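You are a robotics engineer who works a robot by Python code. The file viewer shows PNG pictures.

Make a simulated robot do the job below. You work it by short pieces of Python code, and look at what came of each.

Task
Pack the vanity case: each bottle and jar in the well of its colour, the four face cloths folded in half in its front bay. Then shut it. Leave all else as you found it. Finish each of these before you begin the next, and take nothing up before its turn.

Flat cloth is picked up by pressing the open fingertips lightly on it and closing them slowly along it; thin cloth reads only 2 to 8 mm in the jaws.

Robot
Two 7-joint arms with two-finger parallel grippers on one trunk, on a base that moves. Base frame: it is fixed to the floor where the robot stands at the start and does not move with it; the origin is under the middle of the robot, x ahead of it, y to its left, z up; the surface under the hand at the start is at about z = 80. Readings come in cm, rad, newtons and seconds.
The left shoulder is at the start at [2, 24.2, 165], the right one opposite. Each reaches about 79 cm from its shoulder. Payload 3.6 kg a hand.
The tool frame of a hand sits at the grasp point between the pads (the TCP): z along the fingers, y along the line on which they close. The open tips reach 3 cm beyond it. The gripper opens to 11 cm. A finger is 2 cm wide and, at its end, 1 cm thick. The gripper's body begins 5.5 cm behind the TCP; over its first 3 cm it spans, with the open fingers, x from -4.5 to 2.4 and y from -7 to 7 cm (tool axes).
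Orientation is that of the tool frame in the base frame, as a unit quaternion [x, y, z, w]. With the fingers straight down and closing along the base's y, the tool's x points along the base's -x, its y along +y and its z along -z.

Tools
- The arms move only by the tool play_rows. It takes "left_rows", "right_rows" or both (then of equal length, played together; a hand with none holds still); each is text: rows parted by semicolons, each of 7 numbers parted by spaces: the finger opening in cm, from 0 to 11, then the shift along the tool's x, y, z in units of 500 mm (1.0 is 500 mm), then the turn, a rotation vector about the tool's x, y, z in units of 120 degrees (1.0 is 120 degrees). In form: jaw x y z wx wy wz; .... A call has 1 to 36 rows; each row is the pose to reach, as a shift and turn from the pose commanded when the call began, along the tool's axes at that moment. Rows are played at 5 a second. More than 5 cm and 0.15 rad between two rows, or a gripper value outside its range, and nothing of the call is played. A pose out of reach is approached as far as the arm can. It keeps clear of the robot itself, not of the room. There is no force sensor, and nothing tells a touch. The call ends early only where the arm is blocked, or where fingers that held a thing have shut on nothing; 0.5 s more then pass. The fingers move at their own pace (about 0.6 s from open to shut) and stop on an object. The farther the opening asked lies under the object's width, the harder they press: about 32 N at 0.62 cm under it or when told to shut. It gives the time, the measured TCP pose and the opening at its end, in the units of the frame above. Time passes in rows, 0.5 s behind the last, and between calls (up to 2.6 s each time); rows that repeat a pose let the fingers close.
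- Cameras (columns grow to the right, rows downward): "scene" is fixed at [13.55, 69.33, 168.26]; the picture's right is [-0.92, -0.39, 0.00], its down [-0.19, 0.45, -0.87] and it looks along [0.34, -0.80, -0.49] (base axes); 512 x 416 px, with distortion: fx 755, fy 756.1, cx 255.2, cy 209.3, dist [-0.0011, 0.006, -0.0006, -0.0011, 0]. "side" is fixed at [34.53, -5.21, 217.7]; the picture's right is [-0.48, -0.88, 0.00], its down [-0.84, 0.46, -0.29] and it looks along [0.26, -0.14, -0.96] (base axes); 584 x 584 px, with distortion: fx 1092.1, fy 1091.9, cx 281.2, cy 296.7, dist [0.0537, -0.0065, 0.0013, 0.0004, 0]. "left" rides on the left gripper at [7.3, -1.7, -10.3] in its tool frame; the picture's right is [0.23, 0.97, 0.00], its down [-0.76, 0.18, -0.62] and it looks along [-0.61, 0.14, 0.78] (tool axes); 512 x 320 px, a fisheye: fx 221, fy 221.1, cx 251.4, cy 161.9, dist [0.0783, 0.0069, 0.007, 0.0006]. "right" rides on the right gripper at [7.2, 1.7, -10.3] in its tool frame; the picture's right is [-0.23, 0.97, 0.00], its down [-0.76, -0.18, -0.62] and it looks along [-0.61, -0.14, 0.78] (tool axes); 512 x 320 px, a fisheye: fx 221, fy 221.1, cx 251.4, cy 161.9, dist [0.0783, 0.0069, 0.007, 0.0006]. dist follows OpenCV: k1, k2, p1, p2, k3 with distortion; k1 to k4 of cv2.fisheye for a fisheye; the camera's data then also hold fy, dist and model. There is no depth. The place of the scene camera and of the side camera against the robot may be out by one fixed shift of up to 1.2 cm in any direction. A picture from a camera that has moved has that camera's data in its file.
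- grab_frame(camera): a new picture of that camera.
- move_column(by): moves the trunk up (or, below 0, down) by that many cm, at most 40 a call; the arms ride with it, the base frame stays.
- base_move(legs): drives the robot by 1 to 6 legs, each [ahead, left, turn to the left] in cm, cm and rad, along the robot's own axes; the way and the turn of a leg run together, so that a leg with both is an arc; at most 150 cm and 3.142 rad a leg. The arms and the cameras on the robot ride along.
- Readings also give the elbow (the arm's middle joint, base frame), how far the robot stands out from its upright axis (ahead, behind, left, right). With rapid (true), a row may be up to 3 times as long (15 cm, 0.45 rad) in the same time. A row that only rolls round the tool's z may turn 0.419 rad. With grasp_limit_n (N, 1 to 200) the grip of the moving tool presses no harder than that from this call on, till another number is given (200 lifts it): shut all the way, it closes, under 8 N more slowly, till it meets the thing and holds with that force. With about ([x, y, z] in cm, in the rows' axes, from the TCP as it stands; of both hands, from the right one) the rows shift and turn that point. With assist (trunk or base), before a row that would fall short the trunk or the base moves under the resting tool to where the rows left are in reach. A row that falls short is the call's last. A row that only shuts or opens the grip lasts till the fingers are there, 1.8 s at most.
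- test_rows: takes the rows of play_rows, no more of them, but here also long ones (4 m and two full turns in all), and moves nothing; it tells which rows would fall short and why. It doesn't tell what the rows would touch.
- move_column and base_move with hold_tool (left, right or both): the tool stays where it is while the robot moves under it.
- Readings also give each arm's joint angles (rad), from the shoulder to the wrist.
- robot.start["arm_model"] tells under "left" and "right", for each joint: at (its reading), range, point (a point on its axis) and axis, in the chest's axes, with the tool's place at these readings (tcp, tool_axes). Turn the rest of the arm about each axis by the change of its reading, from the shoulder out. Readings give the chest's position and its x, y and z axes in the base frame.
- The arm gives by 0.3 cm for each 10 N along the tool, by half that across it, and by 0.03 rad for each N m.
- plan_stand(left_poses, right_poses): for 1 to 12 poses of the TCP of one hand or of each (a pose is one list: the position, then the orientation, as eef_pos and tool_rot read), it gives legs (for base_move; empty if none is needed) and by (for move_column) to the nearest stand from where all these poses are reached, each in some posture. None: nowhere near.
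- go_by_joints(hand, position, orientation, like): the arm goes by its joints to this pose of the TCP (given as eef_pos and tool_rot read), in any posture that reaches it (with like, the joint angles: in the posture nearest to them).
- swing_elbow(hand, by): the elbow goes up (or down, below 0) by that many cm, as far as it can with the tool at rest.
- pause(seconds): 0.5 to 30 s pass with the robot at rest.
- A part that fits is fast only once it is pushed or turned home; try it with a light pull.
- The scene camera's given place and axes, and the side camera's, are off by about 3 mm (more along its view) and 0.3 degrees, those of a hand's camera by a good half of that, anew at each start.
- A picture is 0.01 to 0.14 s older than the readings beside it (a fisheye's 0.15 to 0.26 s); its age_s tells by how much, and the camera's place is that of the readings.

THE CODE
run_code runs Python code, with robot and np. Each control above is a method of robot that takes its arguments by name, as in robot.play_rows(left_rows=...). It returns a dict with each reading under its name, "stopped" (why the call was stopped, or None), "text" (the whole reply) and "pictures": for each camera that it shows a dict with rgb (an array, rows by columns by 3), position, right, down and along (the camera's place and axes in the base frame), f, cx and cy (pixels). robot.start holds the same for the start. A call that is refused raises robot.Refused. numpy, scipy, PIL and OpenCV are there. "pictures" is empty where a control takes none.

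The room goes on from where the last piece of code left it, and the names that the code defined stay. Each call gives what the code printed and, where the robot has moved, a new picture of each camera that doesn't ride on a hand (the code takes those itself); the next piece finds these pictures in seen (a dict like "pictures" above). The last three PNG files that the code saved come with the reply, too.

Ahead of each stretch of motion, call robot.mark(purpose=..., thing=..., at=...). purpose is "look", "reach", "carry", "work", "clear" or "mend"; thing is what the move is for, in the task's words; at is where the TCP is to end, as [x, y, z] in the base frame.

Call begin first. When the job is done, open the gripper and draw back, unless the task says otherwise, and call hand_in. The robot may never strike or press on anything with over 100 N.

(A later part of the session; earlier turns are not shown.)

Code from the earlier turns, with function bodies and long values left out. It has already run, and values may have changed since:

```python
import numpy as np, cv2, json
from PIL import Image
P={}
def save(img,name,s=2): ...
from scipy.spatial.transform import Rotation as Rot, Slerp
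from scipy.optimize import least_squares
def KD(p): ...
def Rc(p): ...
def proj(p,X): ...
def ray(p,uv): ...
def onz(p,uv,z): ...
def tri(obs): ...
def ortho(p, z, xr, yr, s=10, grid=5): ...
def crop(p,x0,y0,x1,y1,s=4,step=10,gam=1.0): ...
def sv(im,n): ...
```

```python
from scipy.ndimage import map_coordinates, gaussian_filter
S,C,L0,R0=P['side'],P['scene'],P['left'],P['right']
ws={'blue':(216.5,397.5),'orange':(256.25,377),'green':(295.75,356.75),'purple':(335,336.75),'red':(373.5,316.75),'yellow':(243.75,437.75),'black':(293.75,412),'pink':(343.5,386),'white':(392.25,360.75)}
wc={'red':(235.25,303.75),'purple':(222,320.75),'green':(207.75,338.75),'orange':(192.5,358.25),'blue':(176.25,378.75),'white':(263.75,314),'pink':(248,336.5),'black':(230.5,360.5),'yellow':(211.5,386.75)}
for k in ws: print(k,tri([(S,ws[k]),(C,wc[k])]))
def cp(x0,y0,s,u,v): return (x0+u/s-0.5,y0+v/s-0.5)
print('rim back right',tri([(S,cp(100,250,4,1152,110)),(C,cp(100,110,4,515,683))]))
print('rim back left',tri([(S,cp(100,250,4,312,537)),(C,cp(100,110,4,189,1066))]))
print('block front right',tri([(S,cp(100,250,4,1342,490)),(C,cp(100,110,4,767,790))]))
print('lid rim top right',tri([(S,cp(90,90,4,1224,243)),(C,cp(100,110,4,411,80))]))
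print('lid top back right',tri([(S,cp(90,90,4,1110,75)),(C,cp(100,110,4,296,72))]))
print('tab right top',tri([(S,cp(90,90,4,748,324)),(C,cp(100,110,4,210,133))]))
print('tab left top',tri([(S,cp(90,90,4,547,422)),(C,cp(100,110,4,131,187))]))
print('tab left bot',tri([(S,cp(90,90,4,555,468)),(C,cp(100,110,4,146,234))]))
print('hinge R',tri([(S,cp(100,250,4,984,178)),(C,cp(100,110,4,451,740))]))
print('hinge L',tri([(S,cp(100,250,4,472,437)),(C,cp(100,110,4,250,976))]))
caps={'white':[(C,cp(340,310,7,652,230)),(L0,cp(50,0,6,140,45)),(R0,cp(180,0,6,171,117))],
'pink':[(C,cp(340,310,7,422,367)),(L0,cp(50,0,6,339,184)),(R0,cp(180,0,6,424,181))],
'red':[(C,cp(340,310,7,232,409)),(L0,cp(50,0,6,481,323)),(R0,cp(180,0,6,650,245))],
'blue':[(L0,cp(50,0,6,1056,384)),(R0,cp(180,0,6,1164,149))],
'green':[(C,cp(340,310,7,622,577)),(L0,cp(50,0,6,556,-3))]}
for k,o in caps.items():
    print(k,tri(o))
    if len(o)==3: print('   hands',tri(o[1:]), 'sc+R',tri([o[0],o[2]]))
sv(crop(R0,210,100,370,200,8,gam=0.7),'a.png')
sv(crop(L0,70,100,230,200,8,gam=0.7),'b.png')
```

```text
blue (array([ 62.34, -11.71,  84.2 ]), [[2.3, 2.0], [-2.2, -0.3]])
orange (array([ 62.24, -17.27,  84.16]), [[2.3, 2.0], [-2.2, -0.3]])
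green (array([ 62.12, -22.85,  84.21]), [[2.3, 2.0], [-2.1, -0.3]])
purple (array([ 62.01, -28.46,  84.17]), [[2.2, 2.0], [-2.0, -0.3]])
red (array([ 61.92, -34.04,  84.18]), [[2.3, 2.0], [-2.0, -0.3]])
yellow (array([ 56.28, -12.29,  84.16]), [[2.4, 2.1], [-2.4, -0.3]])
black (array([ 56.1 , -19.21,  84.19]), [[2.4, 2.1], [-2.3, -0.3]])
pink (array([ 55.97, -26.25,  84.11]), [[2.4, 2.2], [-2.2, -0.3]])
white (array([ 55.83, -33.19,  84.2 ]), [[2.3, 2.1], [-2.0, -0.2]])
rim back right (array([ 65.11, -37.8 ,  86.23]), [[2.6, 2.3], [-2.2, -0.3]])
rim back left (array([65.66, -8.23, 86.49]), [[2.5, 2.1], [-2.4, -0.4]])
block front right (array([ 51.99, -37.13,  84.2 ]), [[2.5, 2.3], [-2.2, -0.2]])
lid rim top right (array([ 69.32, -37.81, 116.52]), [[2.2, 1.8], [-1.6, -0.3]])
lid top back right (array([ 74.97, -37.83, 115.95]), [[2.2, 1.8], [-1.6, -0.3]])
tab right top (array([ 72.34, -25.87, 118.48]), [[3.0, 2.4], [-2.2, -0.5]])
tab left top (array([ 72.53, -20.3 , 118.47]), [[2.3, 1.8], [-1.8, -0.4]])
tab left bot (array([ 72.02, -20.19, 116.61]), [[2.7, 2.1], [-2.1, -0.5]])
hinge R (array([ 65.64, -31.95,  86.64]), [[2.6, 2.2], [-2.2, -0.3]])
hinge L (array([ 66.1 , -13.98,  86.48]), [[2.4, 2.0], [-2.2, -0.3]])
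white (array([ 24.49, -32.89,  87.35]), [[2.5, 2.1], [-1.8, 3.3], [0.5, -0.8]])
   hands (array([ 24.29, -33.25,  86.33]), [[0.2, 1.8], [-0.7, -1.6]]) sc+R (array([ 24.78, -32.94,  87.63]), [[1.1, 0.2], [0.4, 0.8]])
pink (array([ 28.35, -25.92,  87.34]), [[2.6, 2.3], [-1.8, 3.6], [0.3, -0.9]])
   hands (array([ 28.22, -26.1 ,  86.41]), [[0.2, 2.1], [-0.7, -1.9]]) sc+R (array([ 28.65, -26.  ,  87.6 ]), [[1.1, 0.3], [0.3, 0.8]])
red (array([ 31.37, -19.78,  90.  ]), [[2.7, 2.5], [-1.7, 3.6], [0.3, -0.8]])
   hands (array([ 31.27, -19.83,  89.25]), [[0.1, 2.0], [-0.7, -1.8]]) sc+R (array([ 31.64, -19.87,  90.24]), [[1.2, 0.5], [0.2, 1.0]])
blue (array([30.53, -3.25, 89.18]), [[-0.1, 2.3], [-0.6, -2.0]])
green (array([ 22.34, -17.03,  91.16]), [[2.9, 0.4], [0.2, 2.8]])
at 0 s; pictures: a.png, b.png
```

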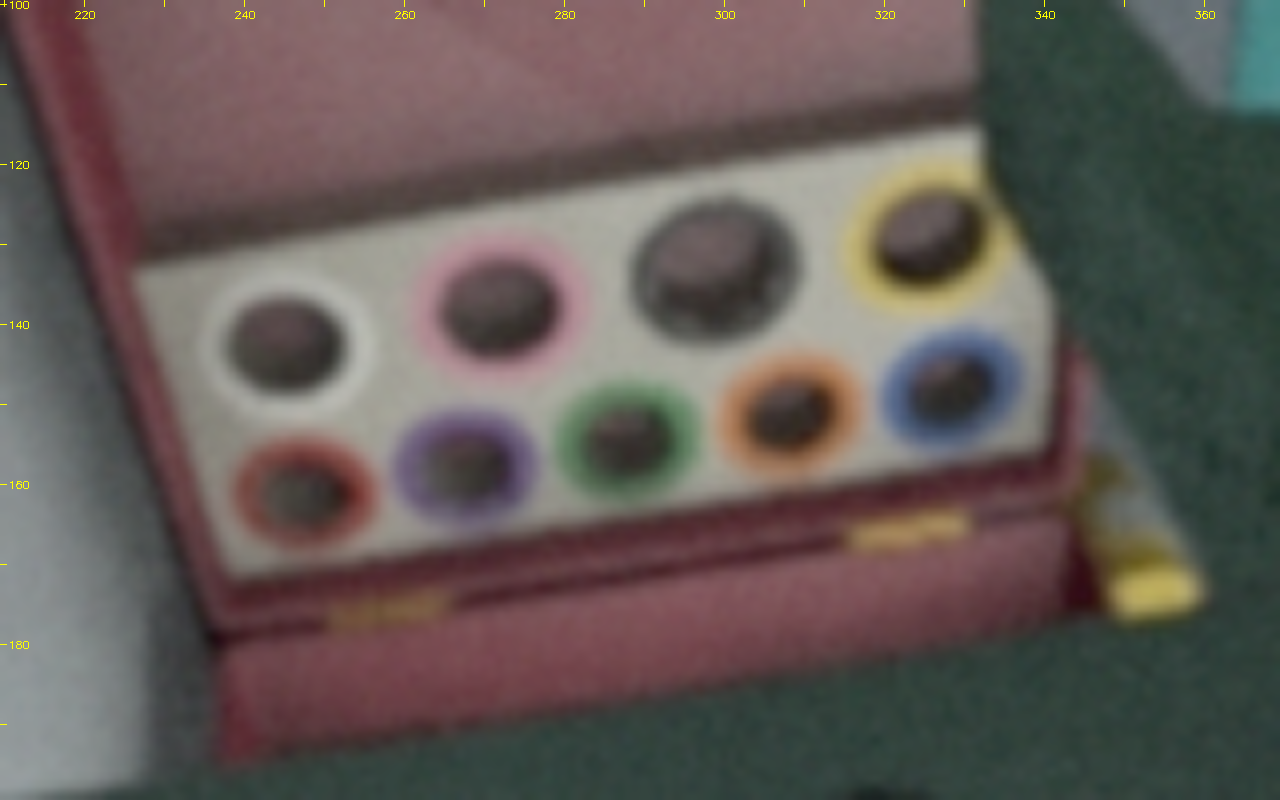

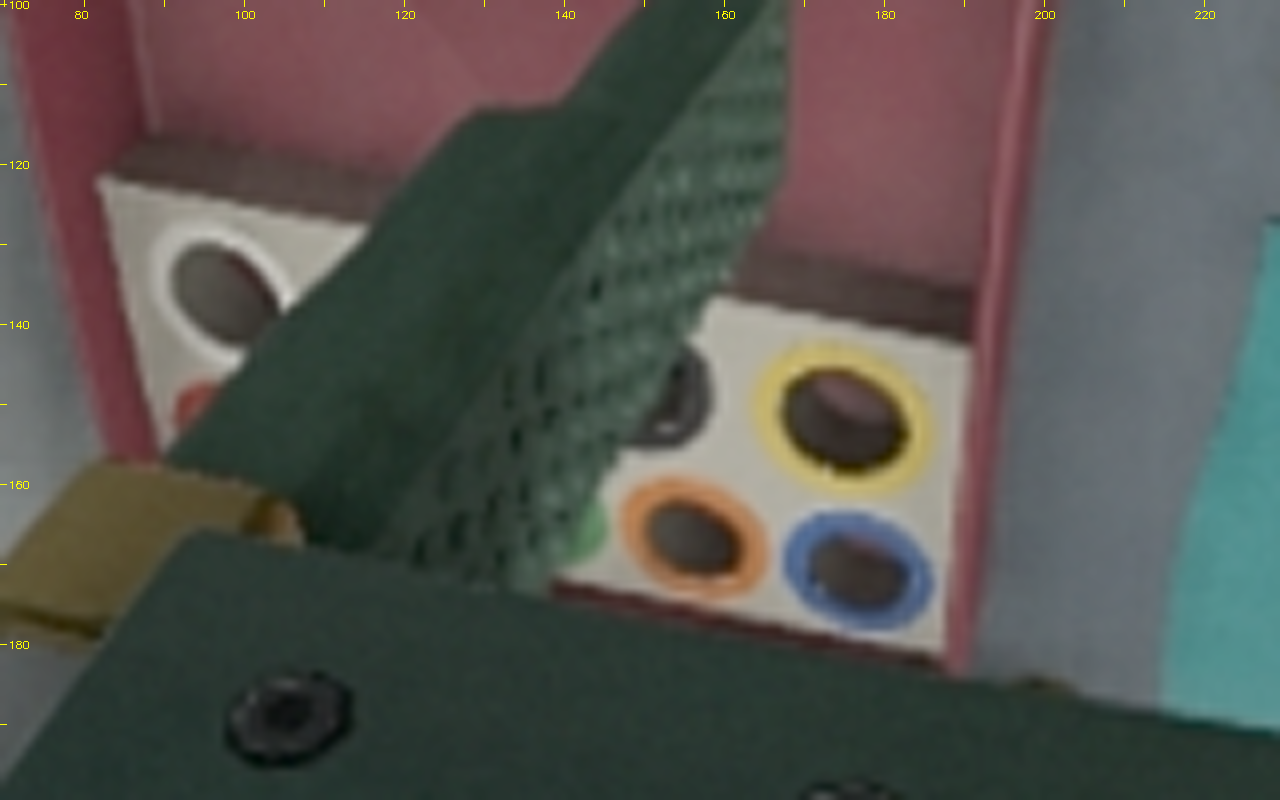

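```python
print('table/wall', onz(C,cp(340,310,7,290,190),80).round(1), onz(C,cp(340,310,7,1008,385),80).round(1), onz(C,cp(340,310,7,920,740),80).round(1))
print('side wall', onz(S,cp(100,250,4,1230,150),80).round(1),onz(S,cp(100,250,4,1438,540),80).round(1), onz(S,cp(100,250,4,80,315),80).round(1))
print('corner', tri([(S,(392,60)),(C,(172,40))]))
Rd=np.diag([-1.,1,-1])
def ori(yaw=0,pitch=0,roll=0):
    # yaw about z; pitch>0: fingers point toward hand-forward (wrist leans to the camera side); roll about hand-forward axis
    return Rot.from_euler('z',yaw,degrees=True)*Rot.from_euler('y',-pitch,degrees=True)*Rot.from_euler('x',roll,degrees=True)*Rot.from_matrix(Rd)
def pose(p,R): return [float(x) for x in p]+[float(x) for x in R.as_quat()]
def ps(**k):
    try:
        r=robot.plan_stand(**k); print(r['text'])
    except Exception as e: print('ERR',e)
print(ori(0,20).apply([0,0,1]))
ps(right_poses=[pose((62,-12,90),ori(0))])
ps(right_poses=[pose((62,-34,90),ori(-80))])
ps(right_poses=[pose((62,-34,90),ori(-80)),pose((62,-12,90),ori(0)),pose((22,-17,89),ori(0)),pose((24,-33,87),ori(-80))])
ps(right_poses=[pose((62,-34,90),ori(-80)),pose((62,-12,90),ori(0)),pose((22,-17,89),ori(0)),pose((24,-33,87),ori(-80)),pose((71,-5,87),ori(0,20))])
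ps(right_poses=[pose((62,-12,90),ori(0,25)),pose((22,-17,89),ori(0,25))])
ps(right_poses=[pose((22,-17,89),ori(0))])
ps(left_poses=[pose((62,50,82),ori(-90))],right_poses=[pose((62,33,82),ori(90))])
ps(left_poses=[pose((44,-15,84),ori(-90))],right_poses=[pose((44,-31,84),ori(-90))])
```

```text
table/wall [ 35.1 -40.5  80. ] [ 16.6 -40.   80. ] [ 16.6 -26.8  80. ]
side wall [ 64.6 -40.8  80. ] [ 50.1 -39.9  80. ] [77.8 -5.  80. ]
corner (array([ 72.51, -36.63, 131.97]), [[-6.4, -5.0], [4.4, 0.9]])
[ 0.34202014  0.         -0.93969262]
legs: []
by: -70.0
legs: []
by: -70.0
legs: [[0.0, -7.5, 0.0], [0.0, 0.0, 1.047]]
by: -30.0
legs: [[7.5, 22.5, 0.0], [0.0, 0.0, 0.524]]
by: -50.0
legs: [[0.0, 0.0, 0.524]]
by: -30.0
legs: []
by: -20.0
legs: [[7.5, 30.0, 0.0]]
by: -50.0
legs: []
by: -70.0
at 0 s; pictures: scene, side
```

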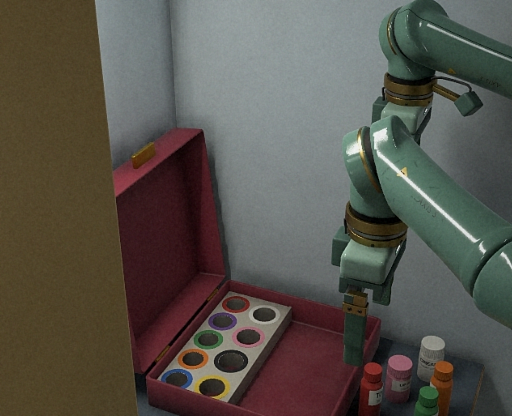

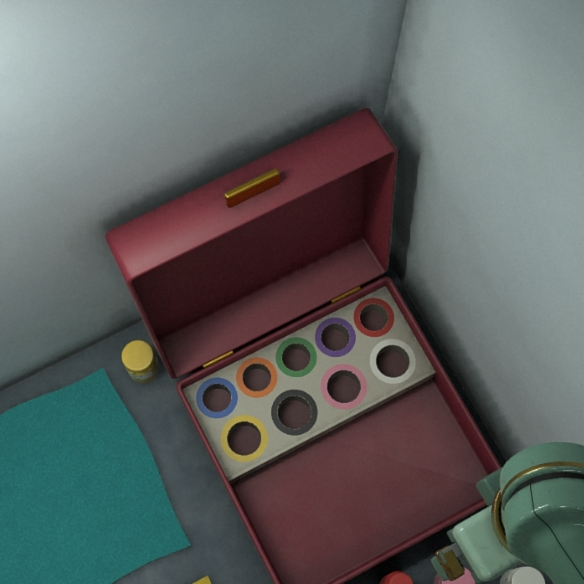

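```python
AM=robot.start['arm_model']
def rod(a,t):
    a=np.array(a,float); a=a/np.linalg.norm(a); K=np.array([[0,-a[2],a[1]],[a[2],0,-a[0]],[-a[1],a[0],0]])
    return np.eye(3)+np.sin(t)*K+(1-np.cos(t))*K@K
def fk(h,q,jac=False):
    m=AM[h]; R=np.eye(3); t=np.zeros(3); pts=[]; ax=[]
    for i in range(7):
        p=np.array(m['point'][i]); a=np.array(m['axis'][i])
        pts.append(R@p+t); ax.append(R@a)
        Ri=rod(a,q[i]-m['at'][i]); t=R@(p-Ri@p)+t; R=R@Ri
    tcp=R@np.array(m['tcp'])+t; Rt=R@np.array(m['tool_axes']).T
    pts=np.array(pts); ax=np.array(ax)
    if jac:
        J=np.zeros((6,7)); J[:3]=np.cross(ax,tcp-pts).T; J[3:]=ax.T
        return tcp,Rt,pts,J
    return tcp,Rt,pts
for h in ['left','right']:
    t,R,p=fk(h,np.zeros(7)); print(h,t.round(1),R.round(2),p.round(1))
def ik(h,p,R,q0,it=100):
    q=np.array(q0,float); lo,hi=np.array(AM[h]['range']).T
    for _ in range(it):
        t,Rt,pts,J=fk(h,q,True)
        e=np.r_[p-t,Rot.from_matrix(R@Rt.T).as_rotvec()*20]; J=J.copy(); J[3:]*=20
        if np.linalg.norm(e)<0.02: break
        dq=J.T@np.linalg.solve(J@J.T+2*np.eye(6),e); n=np.abs(dq).max()
        if n>0.3: dq*=0.3/n
        q=np.clip(q+dq,lo+0.02,hi-0.02)
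    return q,np.linalg.norm(e),pts
# probe the reach for given trunk heights
for x in [35,40,45,48,50,52,54,56,58,60,62,64,66,70]:
    r=robot.plan_stand(right_poses=[pose((x,-24,90),ori(0))]); print(x,r['text'].replace('\n',' '))
```

```text
left [  2.   24.2 -79.3] [[-1.  0.  0.]
 [ 0.  1. -0.]
 [-0. -0. -1.]] [[  2.   17.4  -0.3]
 [  2.   24.2  -0.3]
 [  2.   24.2  -9.6]
 [  4.9  24.2 -31.5]
 [  2.   24.2 -40.7]
 [  2.   24.2 -60.3]
 [  2.   24.2 -65.8]]
right [  2.  -24.2 -79.3] [[-1.  0.  0.]
 [ 0.  1. -0.]
 [-0. -0. -1.]] [[  2.  -17.4  -0.3]
 [  2.  -24.1  -0.3]
 [  2.  -24.2  -9.6]
 [  4.9 -24.2 -31.5]
 [  2.  -24.2 -40.7]
 [  2.  -24.2 -60.3]
 [  2.  -24.2 -65.8]]
35 legs: [] by: -20.0
40 legs: [] by: -30.0
45 legs: [] by: -40.0
48 legs: [] by: -40.0
50 legs: [] by: -40.0
52 legs: [] by: -50.0
54 legs: [] by: -50.0
56 legs: [] by: -50.0
58 legs: [] by: -60.0
60 legs: [] by: -60.0
62 legs: [] by: -70.0
64 legs: [] by: -70.0
66 legs: [[0.0, 0.0, 0.524]] by: -50.0
70 legs: [[7.5, 15.0, 0.0], [0.0, 0.0, 0.524]] by: -50.0
at 0 s; pictures: scene, side
```

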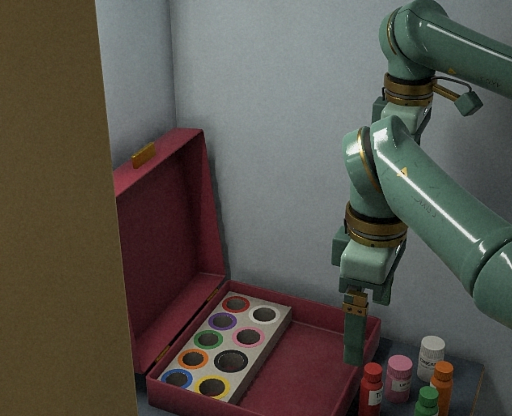

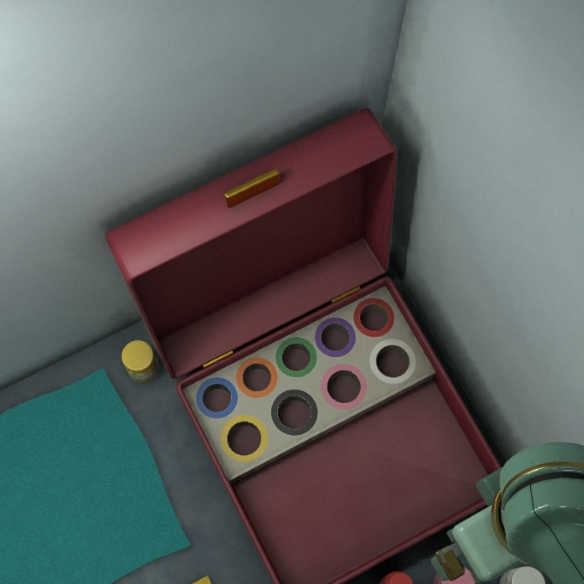

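```python
import time
ST=dict(robot.start)
def cur(h): return np.array(ST[h+'_eef_pos'],float), Rot.from_quat(ST[h+'_tool_rot'])
def row(g,p0,R0,p,R):
    d=R0.inv().apply(np.array(p,float)-p0)/50; w=(R0.inv()*R).as_rotvec()/np.radians(120)
    return '%.2f %.5f %.5f %.5f %.5f %.5f %.5f'%(g,*d,*w)
def tst(h,poses):
    p0,R0=cur(h)
    try:
        r=robot.test_rows(**{h+'_rows':'; '.join(row(8,p0,R0,p,R) for p,R in poses)}); return r['text']
    except Exception as e: return 'ERR %s'%e
t=time.time()
for p,R in [((62,-24,90),ori(0)),((56,-24,90),ori(0)),((50,-24,90),ori(0)),((62,-24,90),ori(0,30)),((62,-34,90),ori(-70,25)),((71,-5,87),ori(0,30)),((22,-17,89),ori(0))]:
    print(p,tst('right',[(p,R)])); print()
print(time.time()-t)
```

```text
(62, -24, 90) right hand would fall short: row 1 (row 1: the arm is stretched; short by 22.0 cm and 0.0 rad; the last pose is in reach with the trunk moved by -50.0 cm; with assist the robot looks for a place from which the rows are in reach)

(56, -24, 90) right hand would fall short: row 1 (row 1: the arm is stretched; short by 17.8 cm and 0.0 rad; the last pose is in reach with the trunk moved by -35.0 cm; with assist the robot looks for a place from which the rows are in reach)

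(50, -24, 90) right hand would fall short: row 1 (row 1: the arm is stretched; short by 13.9 cm and 0.0 rad; the last pose is in reach with the trunk moved by -30.0 cm; with assist the robot looks for a place from which the rows are in reach)

(62, -24, 90) right hand would fall short: row 1 (row 1: the arm is stretched; short by 18.5 cm and 0.227 rad; the last pose is in reach with the trunk moved by -35.0 cm; with assist the robot looks for a place from which the rows are in reach)

(62, -34, 90) right hand would fall short: row 1 (row 1: the arm is stretched; short by 20.7 cm and 0.611 rad; the last pose is in reach with the trunk moved by -45.0 cm; with assist the robot looks for a place from which the rows are in reach)

(71, -5, 87) right hand would fall short: row 1 (row 1: the arm is stretched; short by 30.3 cm and 0.279 rad; the last pose is in reach with the trunk moved by -55.0 cm; with assist the robot looks for a place from which the rows are in reach)

(22, -17, 89) right hand would fall short: row 1 (row 1: the arm is stretched; short by 0.8 cm and 0.0 rad; the last pose is in reach with the trunk moved by -10.0 cm; with assist the robot looks for a place from which the rows are in reach)

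1.1247069835662842
at 0 s; pictures: scene, side
```

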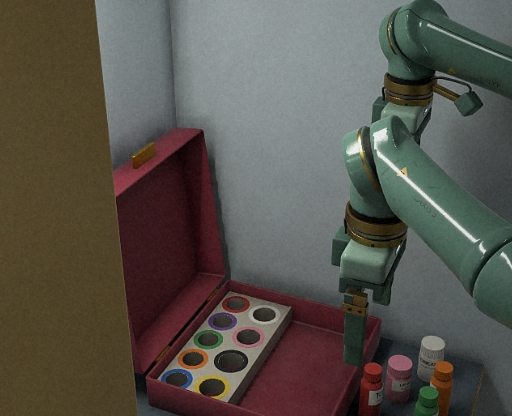

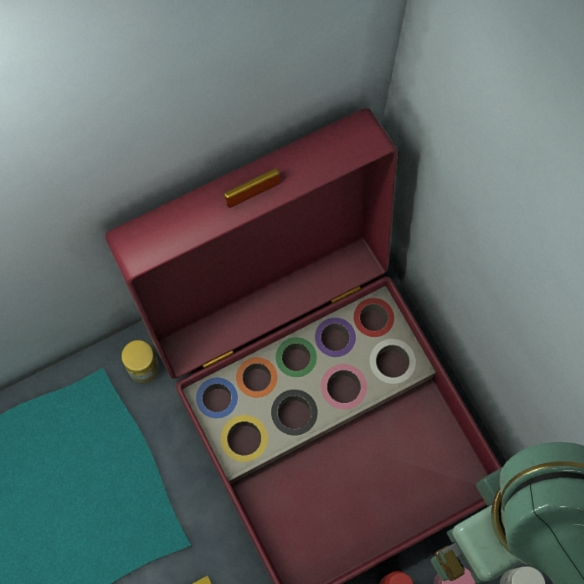

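```python
import re
def need(p,R,h='right'):
    s=tst(h,[(p,R)]); m=re.search(r'trunk moved by (-?[\d.]+)',s)
    if m: return float(m.group(1))
    return 0 if 'short' not in s else None
res={}
t=time.time()
for z in [90,65]:
    out=[]
    for x in np.arange(30,80,1.0):
        out.append((x,need((x,-24.2,z),ori(0))))
    res[z]=out
    last={}
    for x,b in out: last[b]=x
    print(z,last)
print(time.time()-t)
for b in sorted(set(b for x,b in res[90] if b)):
    try:
        x1=max(x for x,bb in res[90] if bb==b)+.5
        print(b,'shoulder x if z falls 1:1 and r=60:',round(x1-np.sqrt(60**2-(165+b-109)**2),1))
    except Exception as e: print(e)
```

```text
90 {-10.0: np.float64(33.0), -15.0: np.float64(40.0), -20.0: np.float64(45.0), -25.0: np.float64(49.0), -30.0: np.float64(79.0), -35.0: np.float64(56.0), -40.0: np.float64(59.0), -45.0: np.float64(61.0), -50.0: np.float64(64.0), -55.0: np.float64(66.0), -60.0: np.float64(72.0), -65.0: np.float64(74.0), -70.0: np.float64(75.0), -75.0: np.float64(76.0)}
65 {-35.0: np.float64(36.0), -40.0: np.float64(43.0), -45.0: np.float64(50.0), -50.0: np.float64(55.0), -55.0: np.float64(60.0), -60.0: np.float64(64.0), -65.0: np.float64(68.0), -70.0: np.float64(76.0), -75.0: np.float64(79.0)}
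17.642773389816284
-75.0 shoulder x if z falls 1:1 and r=60: 19.6
-70.0 shoulder x if z falls 1:1 and r=60: 17.2
-65.0 shoulder x if z falls 1:1 and r=60: 15.2
-60.0 shoulder x if z falls 1:1 and r=60: 12.6
-55.0 shoulder x if z falls 1:1 and r=60: 6.5
-50.0 shoulder x if z falls 1:1 and r=60: 4.8
-45.0 shoulder x if z falls 1:1 and r=60: 2.5
-40.0 shoulder x if z falls 1:1 and r=60: 1.7
-35.0 shoulder x if z falls 1:1 and r=60: 0.3
-30.0 shoulder x if z falls 1:1 and r=60: 25.4
-25.0 shoulder x if z falls 1:1 and r=60: -1.9
-20.0 shoulder x if z falls 1:1 and r=60: -2.5
-15.0 shoulder x if z falls 1:1 and r=60: -3.3
-10.0 shoulder x if z falls 1:1 and r=60: -5.0
at 0 s; pictures: scene, side
```

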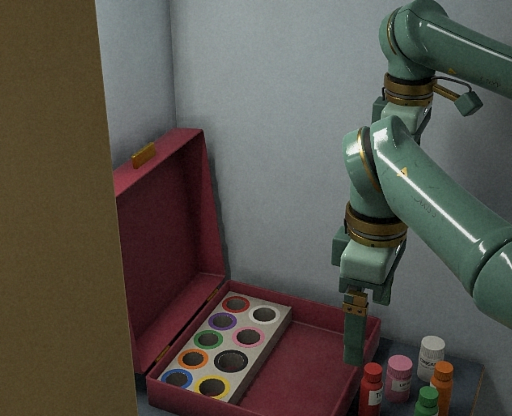

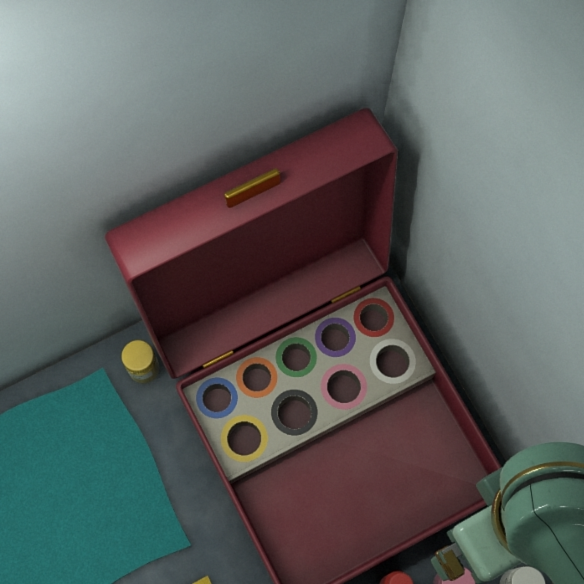

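```python
for yc in [-5,0,8,15,22,30]:
    for x in [68,74,82,90,100]:
        r=robot.plan_stand(left_poses=[pose((x,yc+24,90),ori(0))],right_poses=[pose((x,yc-24,90),ori(0))]); print(yc,x,r['text'].replace('\n',' '))
sv(crop(P['scene'],320,0,512,380,3,gam=0.8),'a.png')
sv(crop(P['side'],420,420,584,584,6,gam=0.8),'b.png')
```

```text
-5 68 legs: [] by: -70.0
-5 74 legs: [[120.0, -7.5, 0.0]] by: -40.0
-5 82 legs: [[120.0, 0.0, 0.0]] by: -40.0
-5 90 legs: [[120.0, 0.0, 0.0]] by: -30.0
-5 100 legs: [[120.0, 0.0, 0.0]] by: -20.0
0 68 legs: [] by: -70.0
0 74 legs: [[120.0, 0.0, 0.0]] by: -40.0
0 82 legs: [[120.0, 0.0, 0.0]] by: -40.0
0 90 legs: [[120.0, 0.0, 0.0]] by: -20.0
0 100 legs: [[120.0, 0.0, 0.0]] by: -20.0
8 68 legs: [[7.5, 15.0, 0.0]] by: -50.0
8 74 legs: [[120.0, 7.5, 0.0]] by: -40.0
8 82 legs: [[120.0, 0.0, 0.0]] by: -40.0
8 90 legs: [[120.0, 7.5, 0.0]] by: -20.0
8 100 legs: [[120.0, 0.0, 0.0]] by: -20.0
15 68 legs: [[7.5, 15.0, 0.0]] by: -50.0
15 74 legs: [[120.0, 15.0, 0.0]] by: -40.0
15 82 legs: [[120.0, 7.5, 0.0]] by: -40.0
15 90 legs: [[120.0, 0.0, 0.0]] by: -30.0
15 100 legs: [[120.0, 0.0, 0.0]] by: -20.0
22 68 legs: [[7.5, 22.5, 0.0]] by: -50.0
22 74 legs: [[120.0, 22.5, 0.0]] by: -40.0
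22 82 legs: [[120.0, 15.0, 0.0]] by: -40.0
22 90 legs: [[120.0, 0.0, 0.0]] by: -30.0
22 100 legs: [[120.0, 0.0, 0.0]] by: -20.0
30 68 legs: [[7.5, 30.0, 0.0]] by: -50.0
30 74 legs: [[120.0, 22.5, 0.0]] by: -40.0
30 82 legs: [[120.0, 22.5, 0.0]] by: -40.0
30 90 legs: [[120.0, 7.5, 0.0]] by: -30.0
30 100 legs: [[120.0, 7.5, 0.0]] by: -20.0
at 0 s; pictures: scene, side, a.png, b.png
```

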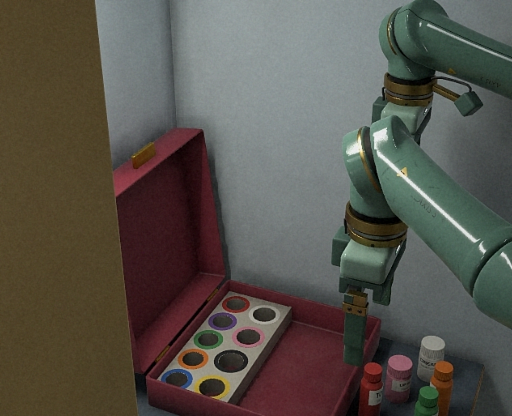

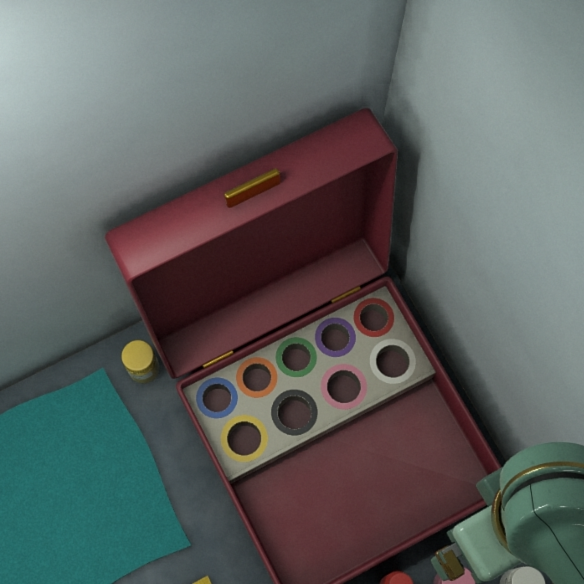

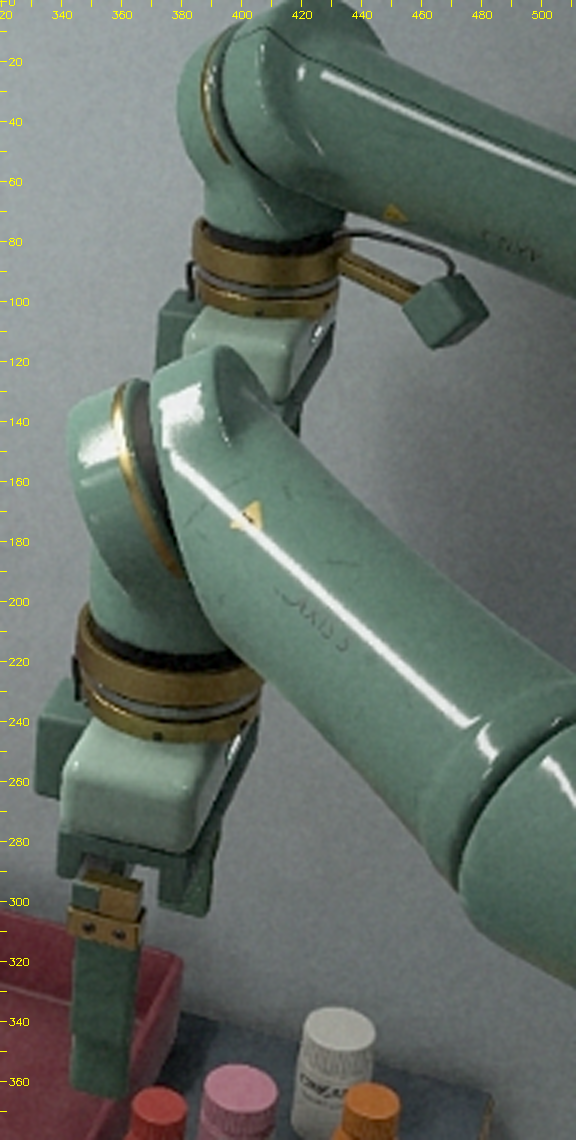

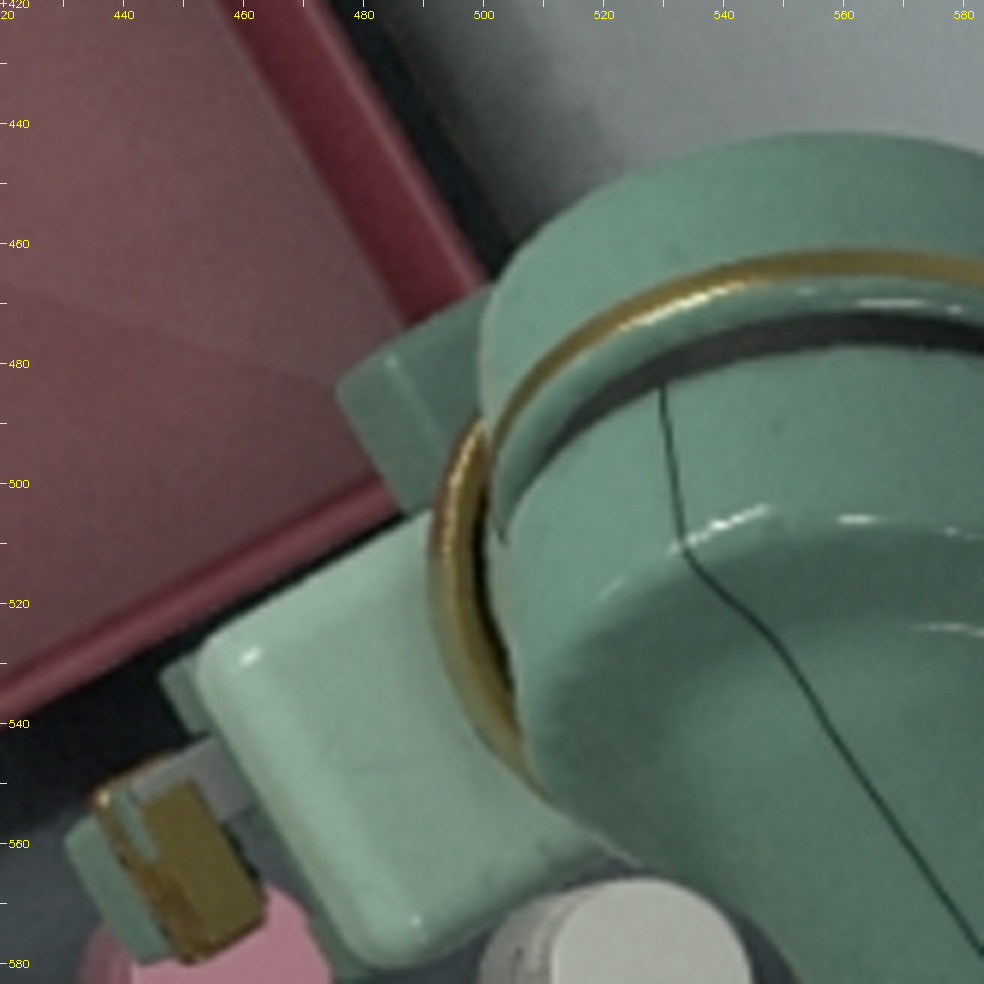

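```python
sv(np.hstack([ortho(S,131.5,(22,40),(-34,-16),30,2),ortho(S,127,(22,40),(-34,-16),30,2)]),'a.png')
# tool-frame rays for the hand camera
def toolcam(p,h,st=None):
    st=st or ST
    t=np.array(st[h+'_eef_pos']); R=Rot.from_quat(st[h+'_tool_rot']).as_matrix()
    q=dict(p); q['position']=R.T@(p['position']-t)
    for k in ['right','down','along']: q[k]=R.T@p[k]
    return q
TL=toolcam(L0,'left'); TR=toolcam(R0,'right')
for T in (TL,TR): print({k:np.round(T[k],3) for k in ['position','right','down','along']})
def onx(p,uv,x):
    d=ray(p,uv); return p['position']+d*(x-p['position'][0])/d[0]
for uv in [(93,167),(60,212),(397,213),(418,257),(65,223),(412,264),(20,295)]:
    print(uv,onx(TL,uv,2.4).round(2))
sv(crop(L0,60,70,420,230,3,gam=0.6),'b.png')
sv(crop(R0,70,70,450,230,3,gam=0.6),'c.png')
```

```text
{'position': array([  7.141,  -1.633, -10.372]), 'right': array([0.228, 0.974, 0.001]), 'down': array([-0.761,  0.179, -0.623]), 'along': array([-0.607,  0.142,  0.782])}
{'position': array([  7.196,   1.669, -10.335]), 'right': array([-0.225,  0.974, -0.001]), 'down': array([-0.762, -0.177, -0.623]), 'along': array([-0.607, -0.14 ,  0.783])}
(93, 167) [ 2.4  -5.45 -5.93]
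(60, 212) [ 2.4  -5.46 -7.7 ]
(397, 213) [ 2.4   5.23 -5.76]
(418, 257) [ 2.4   5.15 -7.69]
(65, 223) [ 2.4  -5.14 -7.95]
(412, 264) [ 2.4   4.69 -7.94]
(20, 295) [ 2.4  -5.22 -9.83]
at 0 s; pictures: a.png, b.png, c.png
```

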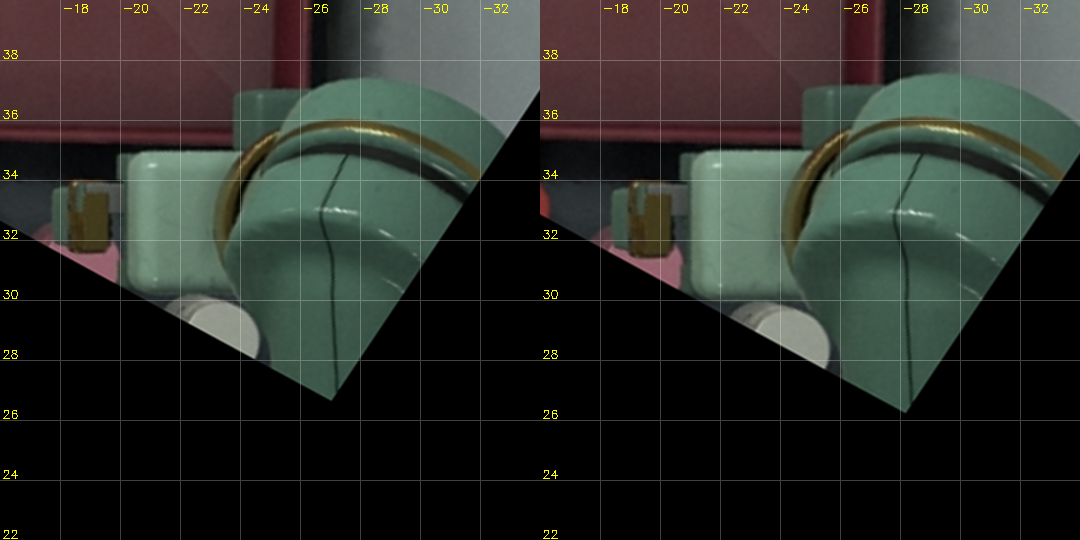

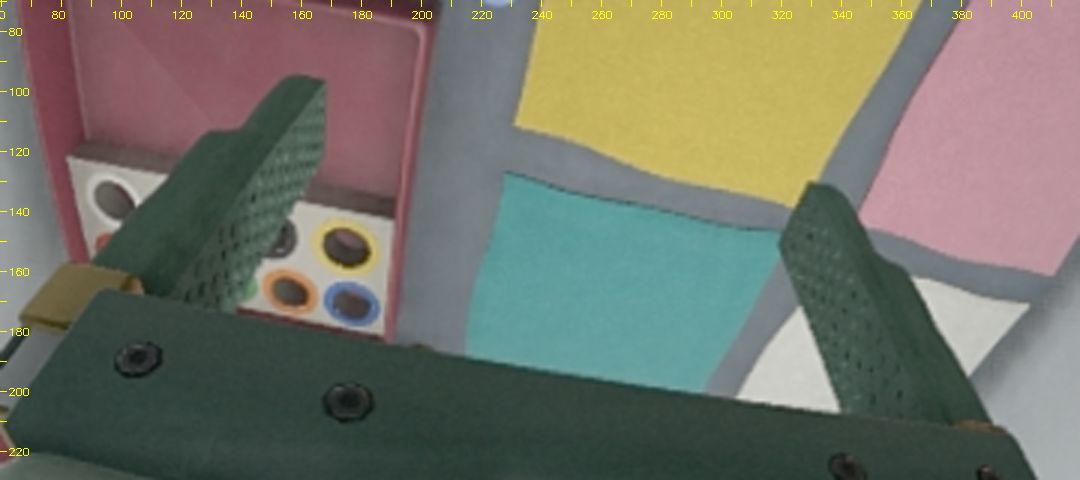

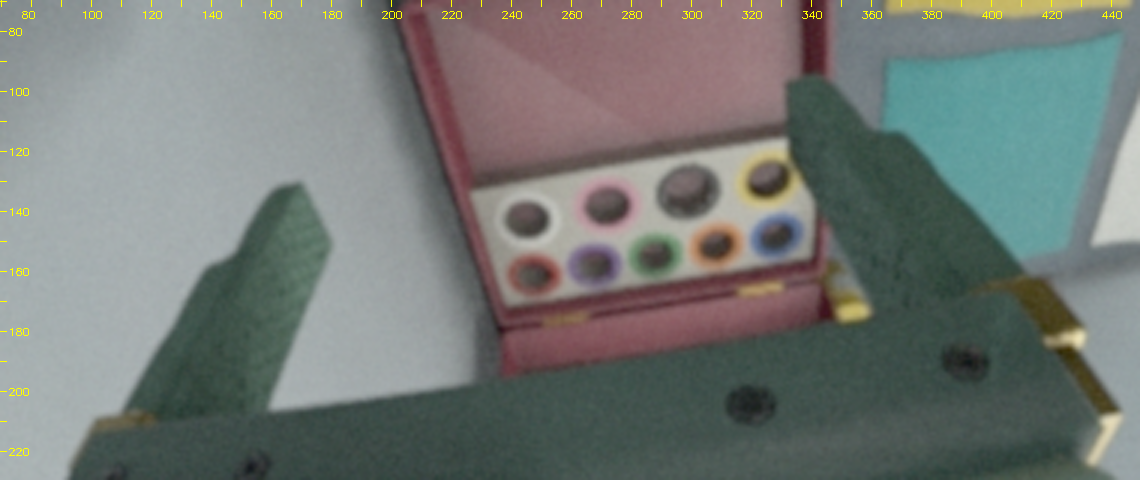

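```python
def lab(p):
    if '_lab' not in p:
        p['_lab']=gaussian_filter(cv2.cvtColor(p['rgb'].astype(np.float32)/255,cv2.COLOR_RGB2Lab),(0.6,0.6,0))
    return p['_lab']
def samp(im,uv):
    return np.stack([map_coordinates(im[...,k],[uv[...,1],uv[...,0]],order=1,mode='nearest') for k in range(3)],-1)
def circ(c,r,a): return np.array(c,float)+r*np.stack([np.cos(a),np.sin(a),0*a],1)
def edges(p,uv,n,w=2.5,thr=2.0):
    s=np.arange(-w,w+.01,.25); pr=samp(lab(p),uv[:,None]+s[None,:,None]*n[:,None])
    g=np.linalg.norm(pr[:,4:]-pr[:,:-4],axis=2); sg=s[2:-2]
    i=g.argmax(1); ok=(i>0)&(i<len(sg)-1)&(g.max(1)>thr); off=np.zeros(len(uv))
    for k in range(len(uv)):
        a=max(0,i[k]-4); b=min(len(sg),i[k]+5); ww=np.maximum(g[k,a:b]-.7*g[k,i[k]],0); off[k]=(ww*sg[a:b]).sum()/max(ww.sum(),1e-9)
    H,W=p['rgb'].shape[:2]; ok&=(uv[:,0]>2)&(uv[:,0]<W-3)&(uv[:,1]>2)&(uv[:,1]<H-3)
    return uv+off[:,None]*n,ok
def circ_edges(p,c,r,a,w=2.5,thr=2.0):
    uv=proj(p,circ(c,r,a)); t=proj(p,circ(c,r,a+1e-3))-uv; t/=np.linalg.norm(t,axis=1)[:,None]; n=np.stack([t[:,1],-t[:,0]],1)
    e,ok=edges(p,uv,n,w,thr); return e[ok],n[ok],a[ok]
def fitcirc(p,c,r,free='xyr',a=None,ws=(3,2.5,2)):
    a=np.linspace(0,2*np.pi,72,endpoint=False) if a is None else a
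    v=np.r_[np.array(c,float),r]; idx=['xyzr'.index(k) for k in free]
    for w in ws:
        e,n,aa=circ_edges(p,v[:3],v[3],a,w)
        def f(x):
            u=v.copy(); u[idx]=x; return ((proj(p,circ(u[:3],u[3],aa))-e)*n).sum(1)
        s=least_squares(f,v[idx],loss='cauchy',f_scale=.3); v[idx]=s.x
    return v,np.median(np.abs(s.fun)),len(aa)
W={}
for k in ws:
    c=onz(S,ws[k],84.2); big=k in('yellow','black','pink','white')
    o=fitcirc(S,c,2.85 if big else 2.55); i=fitcirc(S,o[0][:3],2.08 if big else 1.76)
    W[k]=o[0]; print(k,o[0].round(3),round(o[1],2),i[0].round(3),round(i[1],2))
for k,c,r in [('white',(24.5,-32.9,87.35),1.8),('pink',(28.35,-25.9,87.35),1.8),('red',(31.4,-19.8,90),1.35),('blue',(30.5,-3.2,90),1.35)]:
    for nm,p in (('C',C),('L',L0),('R',R0)):
        uv=[u for pp,u in caps[k] if pp is p]
        if uv: print(k,nm,fitcirc(p,onz(p,uv[0],c[2]),r)[0].round(2))
for k,p,uv,z,r in [('orange',C,cp(340,310,7,728,398),90,1.35),('green',C,cp(340,310,7,622,577),90,1.35),('green',L0,cp(50,0,6,556,-3),90,1.35),('purple',L0,cp(50,0,6,1127,121),90,1.35),('black',L0,cp(50,0,6,876,100),87.35,1.8),('yellow',S,cp(100,250,4,150,421),87.35,1.8)]:
    print(k,fitcirc(p,onz(p,uv,z),r)[0].round(2))
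```

```text
blue [ 62.723 -11.573  84.2     2.573] 0.05 [ 62.718 -11.57   84.2     1.769] 0.06
orange [ 62.613 -17.147  84.2     2.569] 0.07 [ 62.601 -17.156  84.2     1.777] 0.06
green [ 62.498 -22.729  84.2     2.578] 0.04 [ 62.495 -22.731  84.2     1.771] 0.07
purple [ 62.379 -28.313  84.2     2.572] 0.05 [ 62.379 -28.32   84.2     1.776] 0.08
red [ 62.268 -33.893  84.2     2.567] 0.04 [ 62.264 -33.923  84.2     1.79 ] 0.06
yellow [ 56.637 -12.151  84.2     2.886] 0.07 [ 56.625 -12.145  84.2     2.078] 0.06
black [ 56.485 -19.112  84.2     2.872] 0.07 [ 56.479 -19.103  84.2     2.024] 0.13
pink [ 56.344 -26.096  84.2     2.885] 0.05 [ 56.339 -26.097  84.2     2.078] 0.07
white [ 56.205 -33.08   84.2     2.89 ] 0.07 [ 56.199 -33.08   84.2     2.083] 0.05
white C [ 24.96 -33.26  87.35   1.92]
white L [ 23.91 -32.49  87.35   1.91]
white R [ 24.65 -32.98  87.35   2.  ]
pink C [ 28.87 -26.23  87.35   1.93]
pink L [ 27.75 -25.57  87.35   1.91]
pink R [ 28.54 -26.02  87.35   1.99]
red C [ 31.88 -20.15  90.     1.39]
red L [ 30.75 -19.48  90.     1.37]
red R [ 31.61 -19.83  90.     1.42]
blue L [29.95 -3.27 90.    1.32]
blue R [30.81 -3.53 90.    1.37]
orange [ 21.86 -24.78  90.     1.38]
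green [ 22.86 -18.23  90.     1.39]
green [ 21.89 -17.56  90.     1.34]
purple [22.97 -2.81 90.    1.38]
black [23.76 -9.65 87.35  1.89]
yellow [71.45 -5.35 87.35  1.92]
at 0 s; pictures: none, as the robot has not moved
```

```python
def adj(p,d):
    q=dict(p); q['position']=p['position']+d[:3]; R=Rot.from_rotvec(d[3:])
    for k in ['right','down','along']: q[k]=R.apply(p[k])
    return q
cams={'S':S,'C':C,'L':L0,'R':R0}; obs=[]; X0={}
def addc(name,cam,uv,z,r):
    p=cams[cam]; v,e,n=fitcirc(p,onz(p,uv,z),r); obs.append((name,cam,proj(p,v[:3])[0])); X0[name]=v[:3]
for k in ws:
    addc('w'+k,'S',ws[k],84.2,W[k][3])
    big=W[k][3]>2.7
    addc('w'+k,'C',wc[k],84.2,W[k][3])
for k,uv in {'white':(286,345),'pink':(500,307),'black':(716,270),'yellow':(928,238),'red':(305,494),'purple':(466,468),'green':(628,441),'orange':(790,415),'blue':(950,389)}.items():
    obs.append(('w'+k,'R',np.array(cp(210,100,8,*uv))))
for k,uv in {'white':(224,294),'yellow':(844,420),'orange':(693,539),'blue':(858,570)}.items():
    obs.append(('w'+k,'L',np.array(cp(70,100,8,*uv))))
for k,o in caps.items():
    for p,uv in o:
        cam=[n for n in cams if cams[n] is p][0]; addc(k,cam,uv,87.35 if k in('white','pink') else 90,1.9 if k in('white','pink') else 1.38)
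def fromortho(p,u,v): return proj(p,[85-v/10,65-u/10,80])[0]
for nm,lst in {'tealNR':[('L',657,380),('R',657,367),('S',655,361)],'yelFR':[('L',658,422),('R',658,410),('S',655,404)],'whiteNL':[('L',111,361),('R',106,347)]}.items():
    for cam,u,v in lst: obs.append((nm,cam,fromortho(cams[cam],u,v))); X0[nm]=np.array([85-v/10,65-u/10,80])
names=list(X0); cn=list(cams)
def f(x):
    D={c:x[6*i:6*i+6].copy() for i,c in enumerate(cn)}; sh=x[24:27]; X=x[27:].reshape(-1,3); r=[]
    for c in 'SC': r+=list(D[c][:3]/.25)+list(D[c][3:]/np.radians(.25)); D[c][:3]+=sh
    for c in 'LR': r+=list(D[c][:3]/.25)+list(D[c][3:]/np.radians(.4))
    r+=list(sh/.5); A={c:adj(cams[c],D[c]) for c in cn}
    for nm,c,uv in obs: r+=list((proj(A[c],X[names.index(nm)])[0]-uv)/(.25 if nm[-1] not in 'RL' else .6))
    zw=X[:9,2]; r+=list((zw-zw.mean())/.03); zc=X[-3:,2]; r+=list((zc-zc.mean())/.1)
    return np.array(r)
s=least_squares(f,np.r_[np.zeros(27),np.array([X0[n] for n in names]).ravel()],loss='soft_l1')
print(s.cost); x=s.x
for i,c in enumerate(cn): print(c,x[6*i:6*i+3].round(2),np.degrees(x[6*i+3:6*i+6]).round(2))
print('shift',x[24:27].round(2))
BA=dict(zip(names,x[27:].reshape(-1,3)))
for n in names: print(n,BA[n].round(2))
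DS=x[0:6].copy(); DS[:3]+=x[24:27]; DC=x[6:12].copy(); DC[:3]+=x[24:27]; DL=x[12:18]; DR=x[18:24]
S1,C1,L1,R1=adj(S,DS),adj(C,DC),adj(L0,DL),adj(R0,DR)
zb=BA['red'][2]; zj=BA['pink'][2]
for k,p,uv,z,r in [('orange',C1,cp(340,310,7,728,398),zb,1.35),('green',C1,cp(340,310,7,622,577),zb,1.35),('purple',L1,cp(50,0,6,1127,121),zb,1.35),('black',L1,cp(50,0,6,876,100),zj,1.8),('yellow',S1,cp(100,250,4,150,421),zj,1.8)]:
    v=fitcirc(p,onz(p,uv,z),r)[0]; print(k,v.round(2)); BA.setdefault(k,v[:3])
zt=BA['tealNR'][2]
print('wall',onz(C1,cp(340,310,7,290,190),zt).round(1), onz(C1,cp(340,310,7,1008,385),zt).round(1),onz(S1,cp(100,250,4,1230,150),zt).round(1),onz(S1,cp(100,250,4,1438,540),zt).round(1), onz(S1,cp(100,250,4,80,315),zt).round(1))
```

```text
8.278887020985806
S [-0.11 -0.03  0.07] [-0.1   0.32 -0.02]
C [ 0.04  0.03 -0.15] [ 0.03  0.05 -0.05]
L [ 0.09 -0.02  0.14] [ 0.01 -0.67  0.11]
R [-0.02  0.02 -0.06] [0.14 0.18 0.33]
shift [-0.29  0.01 -0.3 ]
wblue [ 61.64 -11.85  83.49]
worange [ 61.53 -17.44  83.49]
wgreen [ 61.41 -23.03  83.48]
wpurple [ 61.3  -28.63  83.48]
wred [ 61.19 -34.23  83.48]
wyellow [ 55.54 -12.43  83.49]
wblack [ 55.39 -19.41  83.48]
wpink [ 55.24 -26.41  83.48]
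wwhite [ 55.1  -33.43  83.48]
white [ 24.54 -32.89  87.06]
pink [ 28.42 -25.87  87.08]
red [ 31.42 -19.67  89.85]
blue [30.57 -3.29 89.82]
green [ 22.43 -17.68  89.93]
tealNR [47.64 -0.76 80.53]
yelFR [43.38 -0.79 80.53]
whiteNL [49.41 53.91 80.53]
orange [ 21.43 -24.27  89.85   1.37]
green [ 22.44 -17.76  89.85   1.38]
purple [23.5  -2.84 89.85  1.4 ]
black [24.35 -9.76 87.08  1.92]
yellow [70.27 -5.6  87.08  1.92]
wall [ 34.4 -39.1  80.5] [ 16.1 -38.7  80.5] [ 63.2 -40.8  80.5] [ 48.8 -39.9  80.5] [76.4 -5.3 80.5]
at 0 s; pictures: none, as the robot has not moved
```

```python
items=['green','orange','red','purple','blue','white','pink','black']
isjar=lambda k:k in('white','pink','black','yellow')
def gz(k): return 86.0 if isjar(k) else 88.8
def swivel_solutions(h,p,R,ch,n=25,seed=0):
    rng=np.random.default_rng(seed); lo,hi=np.array(AM[h]['range']).T; out=[]
    for i in range(n):
        q0=np.array(AM[h]['at'])+rng.normal(0,.6,7); q,e,pts=ik(h,np.array(p)-ch,R.as_matrix(),np.clip(q0,lo,hi))
        if e<.1: out.append((q,pts+ch))
    return out
def short(s):
    if 'short' not in s: return 'ok'
    m=re.search(r'row \d+: (.*?rad)',s); return m.group(1) if m else s
for (bx,by_,dz) in [(0,8,-35),(2,12,-35)]:
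    off=np.array([bx,by_,dz]); print('stand',off)
    for k in items:
        o=[]
        for yaw in [-90,-60,-30,0,30,60]:
            p=np.r_[BA[k][:2],gz(k)]-off
            o.append('%d:%s'%(yaw,short(tst('right',[(p,ori(yaw,30))]))[:44]))
        print(k,o)
    for k in items:
        o=[]
        for yaw in [-45,-20,0]:
            p=np.r_[BA['w'+k][:2],gz(k)+5]-off
            o.append('%d:%s'%(yaw,short(tst('right',[(p,ori(yaw,30))]))[:44]))
        print('w',k,o)
```

```text
stand [  0   8 -35]
green ['-90:ok', '-60:ok', '-30:ok', '0:ok', '30:ok', '60:ok']
orange ['-90:ok', '-60:ok', '-30:ok', '0:ok', '30:ok', '60:ok']
red ['-90:ok', '-60:ok', '-30:ok', '0:ok', '30:ok', '60:ok']
purple ["-90:the arm would meet the robot's body; short b", '-60:ok', "-30:the arm would meet the robot's body; short b", "0:the arm would meet the robot's body; short b", '30:ok', '60:ok']
blue ['-90:the arm would meet the other arm; short by 5', '-60:the arm would meet the other arm; short by 2', '-30:ok', '0:ok', '30:ok', '60:ok']
white ['-90:ok', '-60:ok', '-30:ok', '0:ok', '30:ok', '60:ok']
pink ['-90:ok', '-60:ok', '-30:ok', '0:ok', '30:ok', '60:ok']
black ['-90:ok', '-60:ok', '-30:ok', '0:ok', '30:ok', '60:ok']
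w green ['-45:ok', '-20:ok', '0:ok']
w orange ['-45:ok', '-20:ok', '0:ok']
w red ['-45:ok', '-20:ok', '0:ok']
w purple ['-45:ok', '-20:ok', '0:ok']
w blue ['-45:ok', '-20:ok', '0:ok']
w white ['-45:ok', '-20:ok', '0:ok']
w pink ['-45:ok', '-20:ok', '0:ok']
w black ['-45:ok', '-20:ok', '0:ok']
stand [  2  12 -35]
green ['-90:ok', '-60:ok', '-30:ok', '0:ok', '30:ok', '60:ok']
orange ['-90:ok', '-60:ok', '-30:ok', '0:ok', '30:ok', '60:ok']
red ['-90:ok', '-60:ok', '-30:ok', '0:ok', '30:ok', '60:ok']
purple ["-90:the arm would meet the robot's body; short b", "-60:the arm would meet the robot's body; short b", "-30:the arm would meet the robot's body; short b", '0:ok', '30:ok', '60:ok']
blue ['-90:the arm would meet the other arm; short by 1', '-60:ok', '-30:ok', '0:ok', '30:ok', '60:ok']
white ['-90:ok', '-60:ok', '-30:ok', '0:ok', '30:ok', '60:ok']
pink ['-90:ok', '-60:ok', '-30:ok', '0:ok', '30:ok', '60:ok']
black ['-90:ok', '-60:ok', '-30:ok', '0:ok', '30:ok', '60:ok']
w green ['-45:ok', '-20:ok', '0:ok']
w orange ['-45:ok', '-20:ok', '0:ok']
w red ['-45:ok', '-20:ok', '0:ok']
w purple ['-45:ok', '-20:ok', '0:ok']
w blue ['-45:ok', '-20:ok', '0:ok']
w white ['-45:ok', '-20:ok', '0:ok']
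w pink ['-45:ok', '-20:ok', '0:ok']
w black ['-45:ok', '-20:ok', '0:ok']
at 0 s; pictures: scene, side
```

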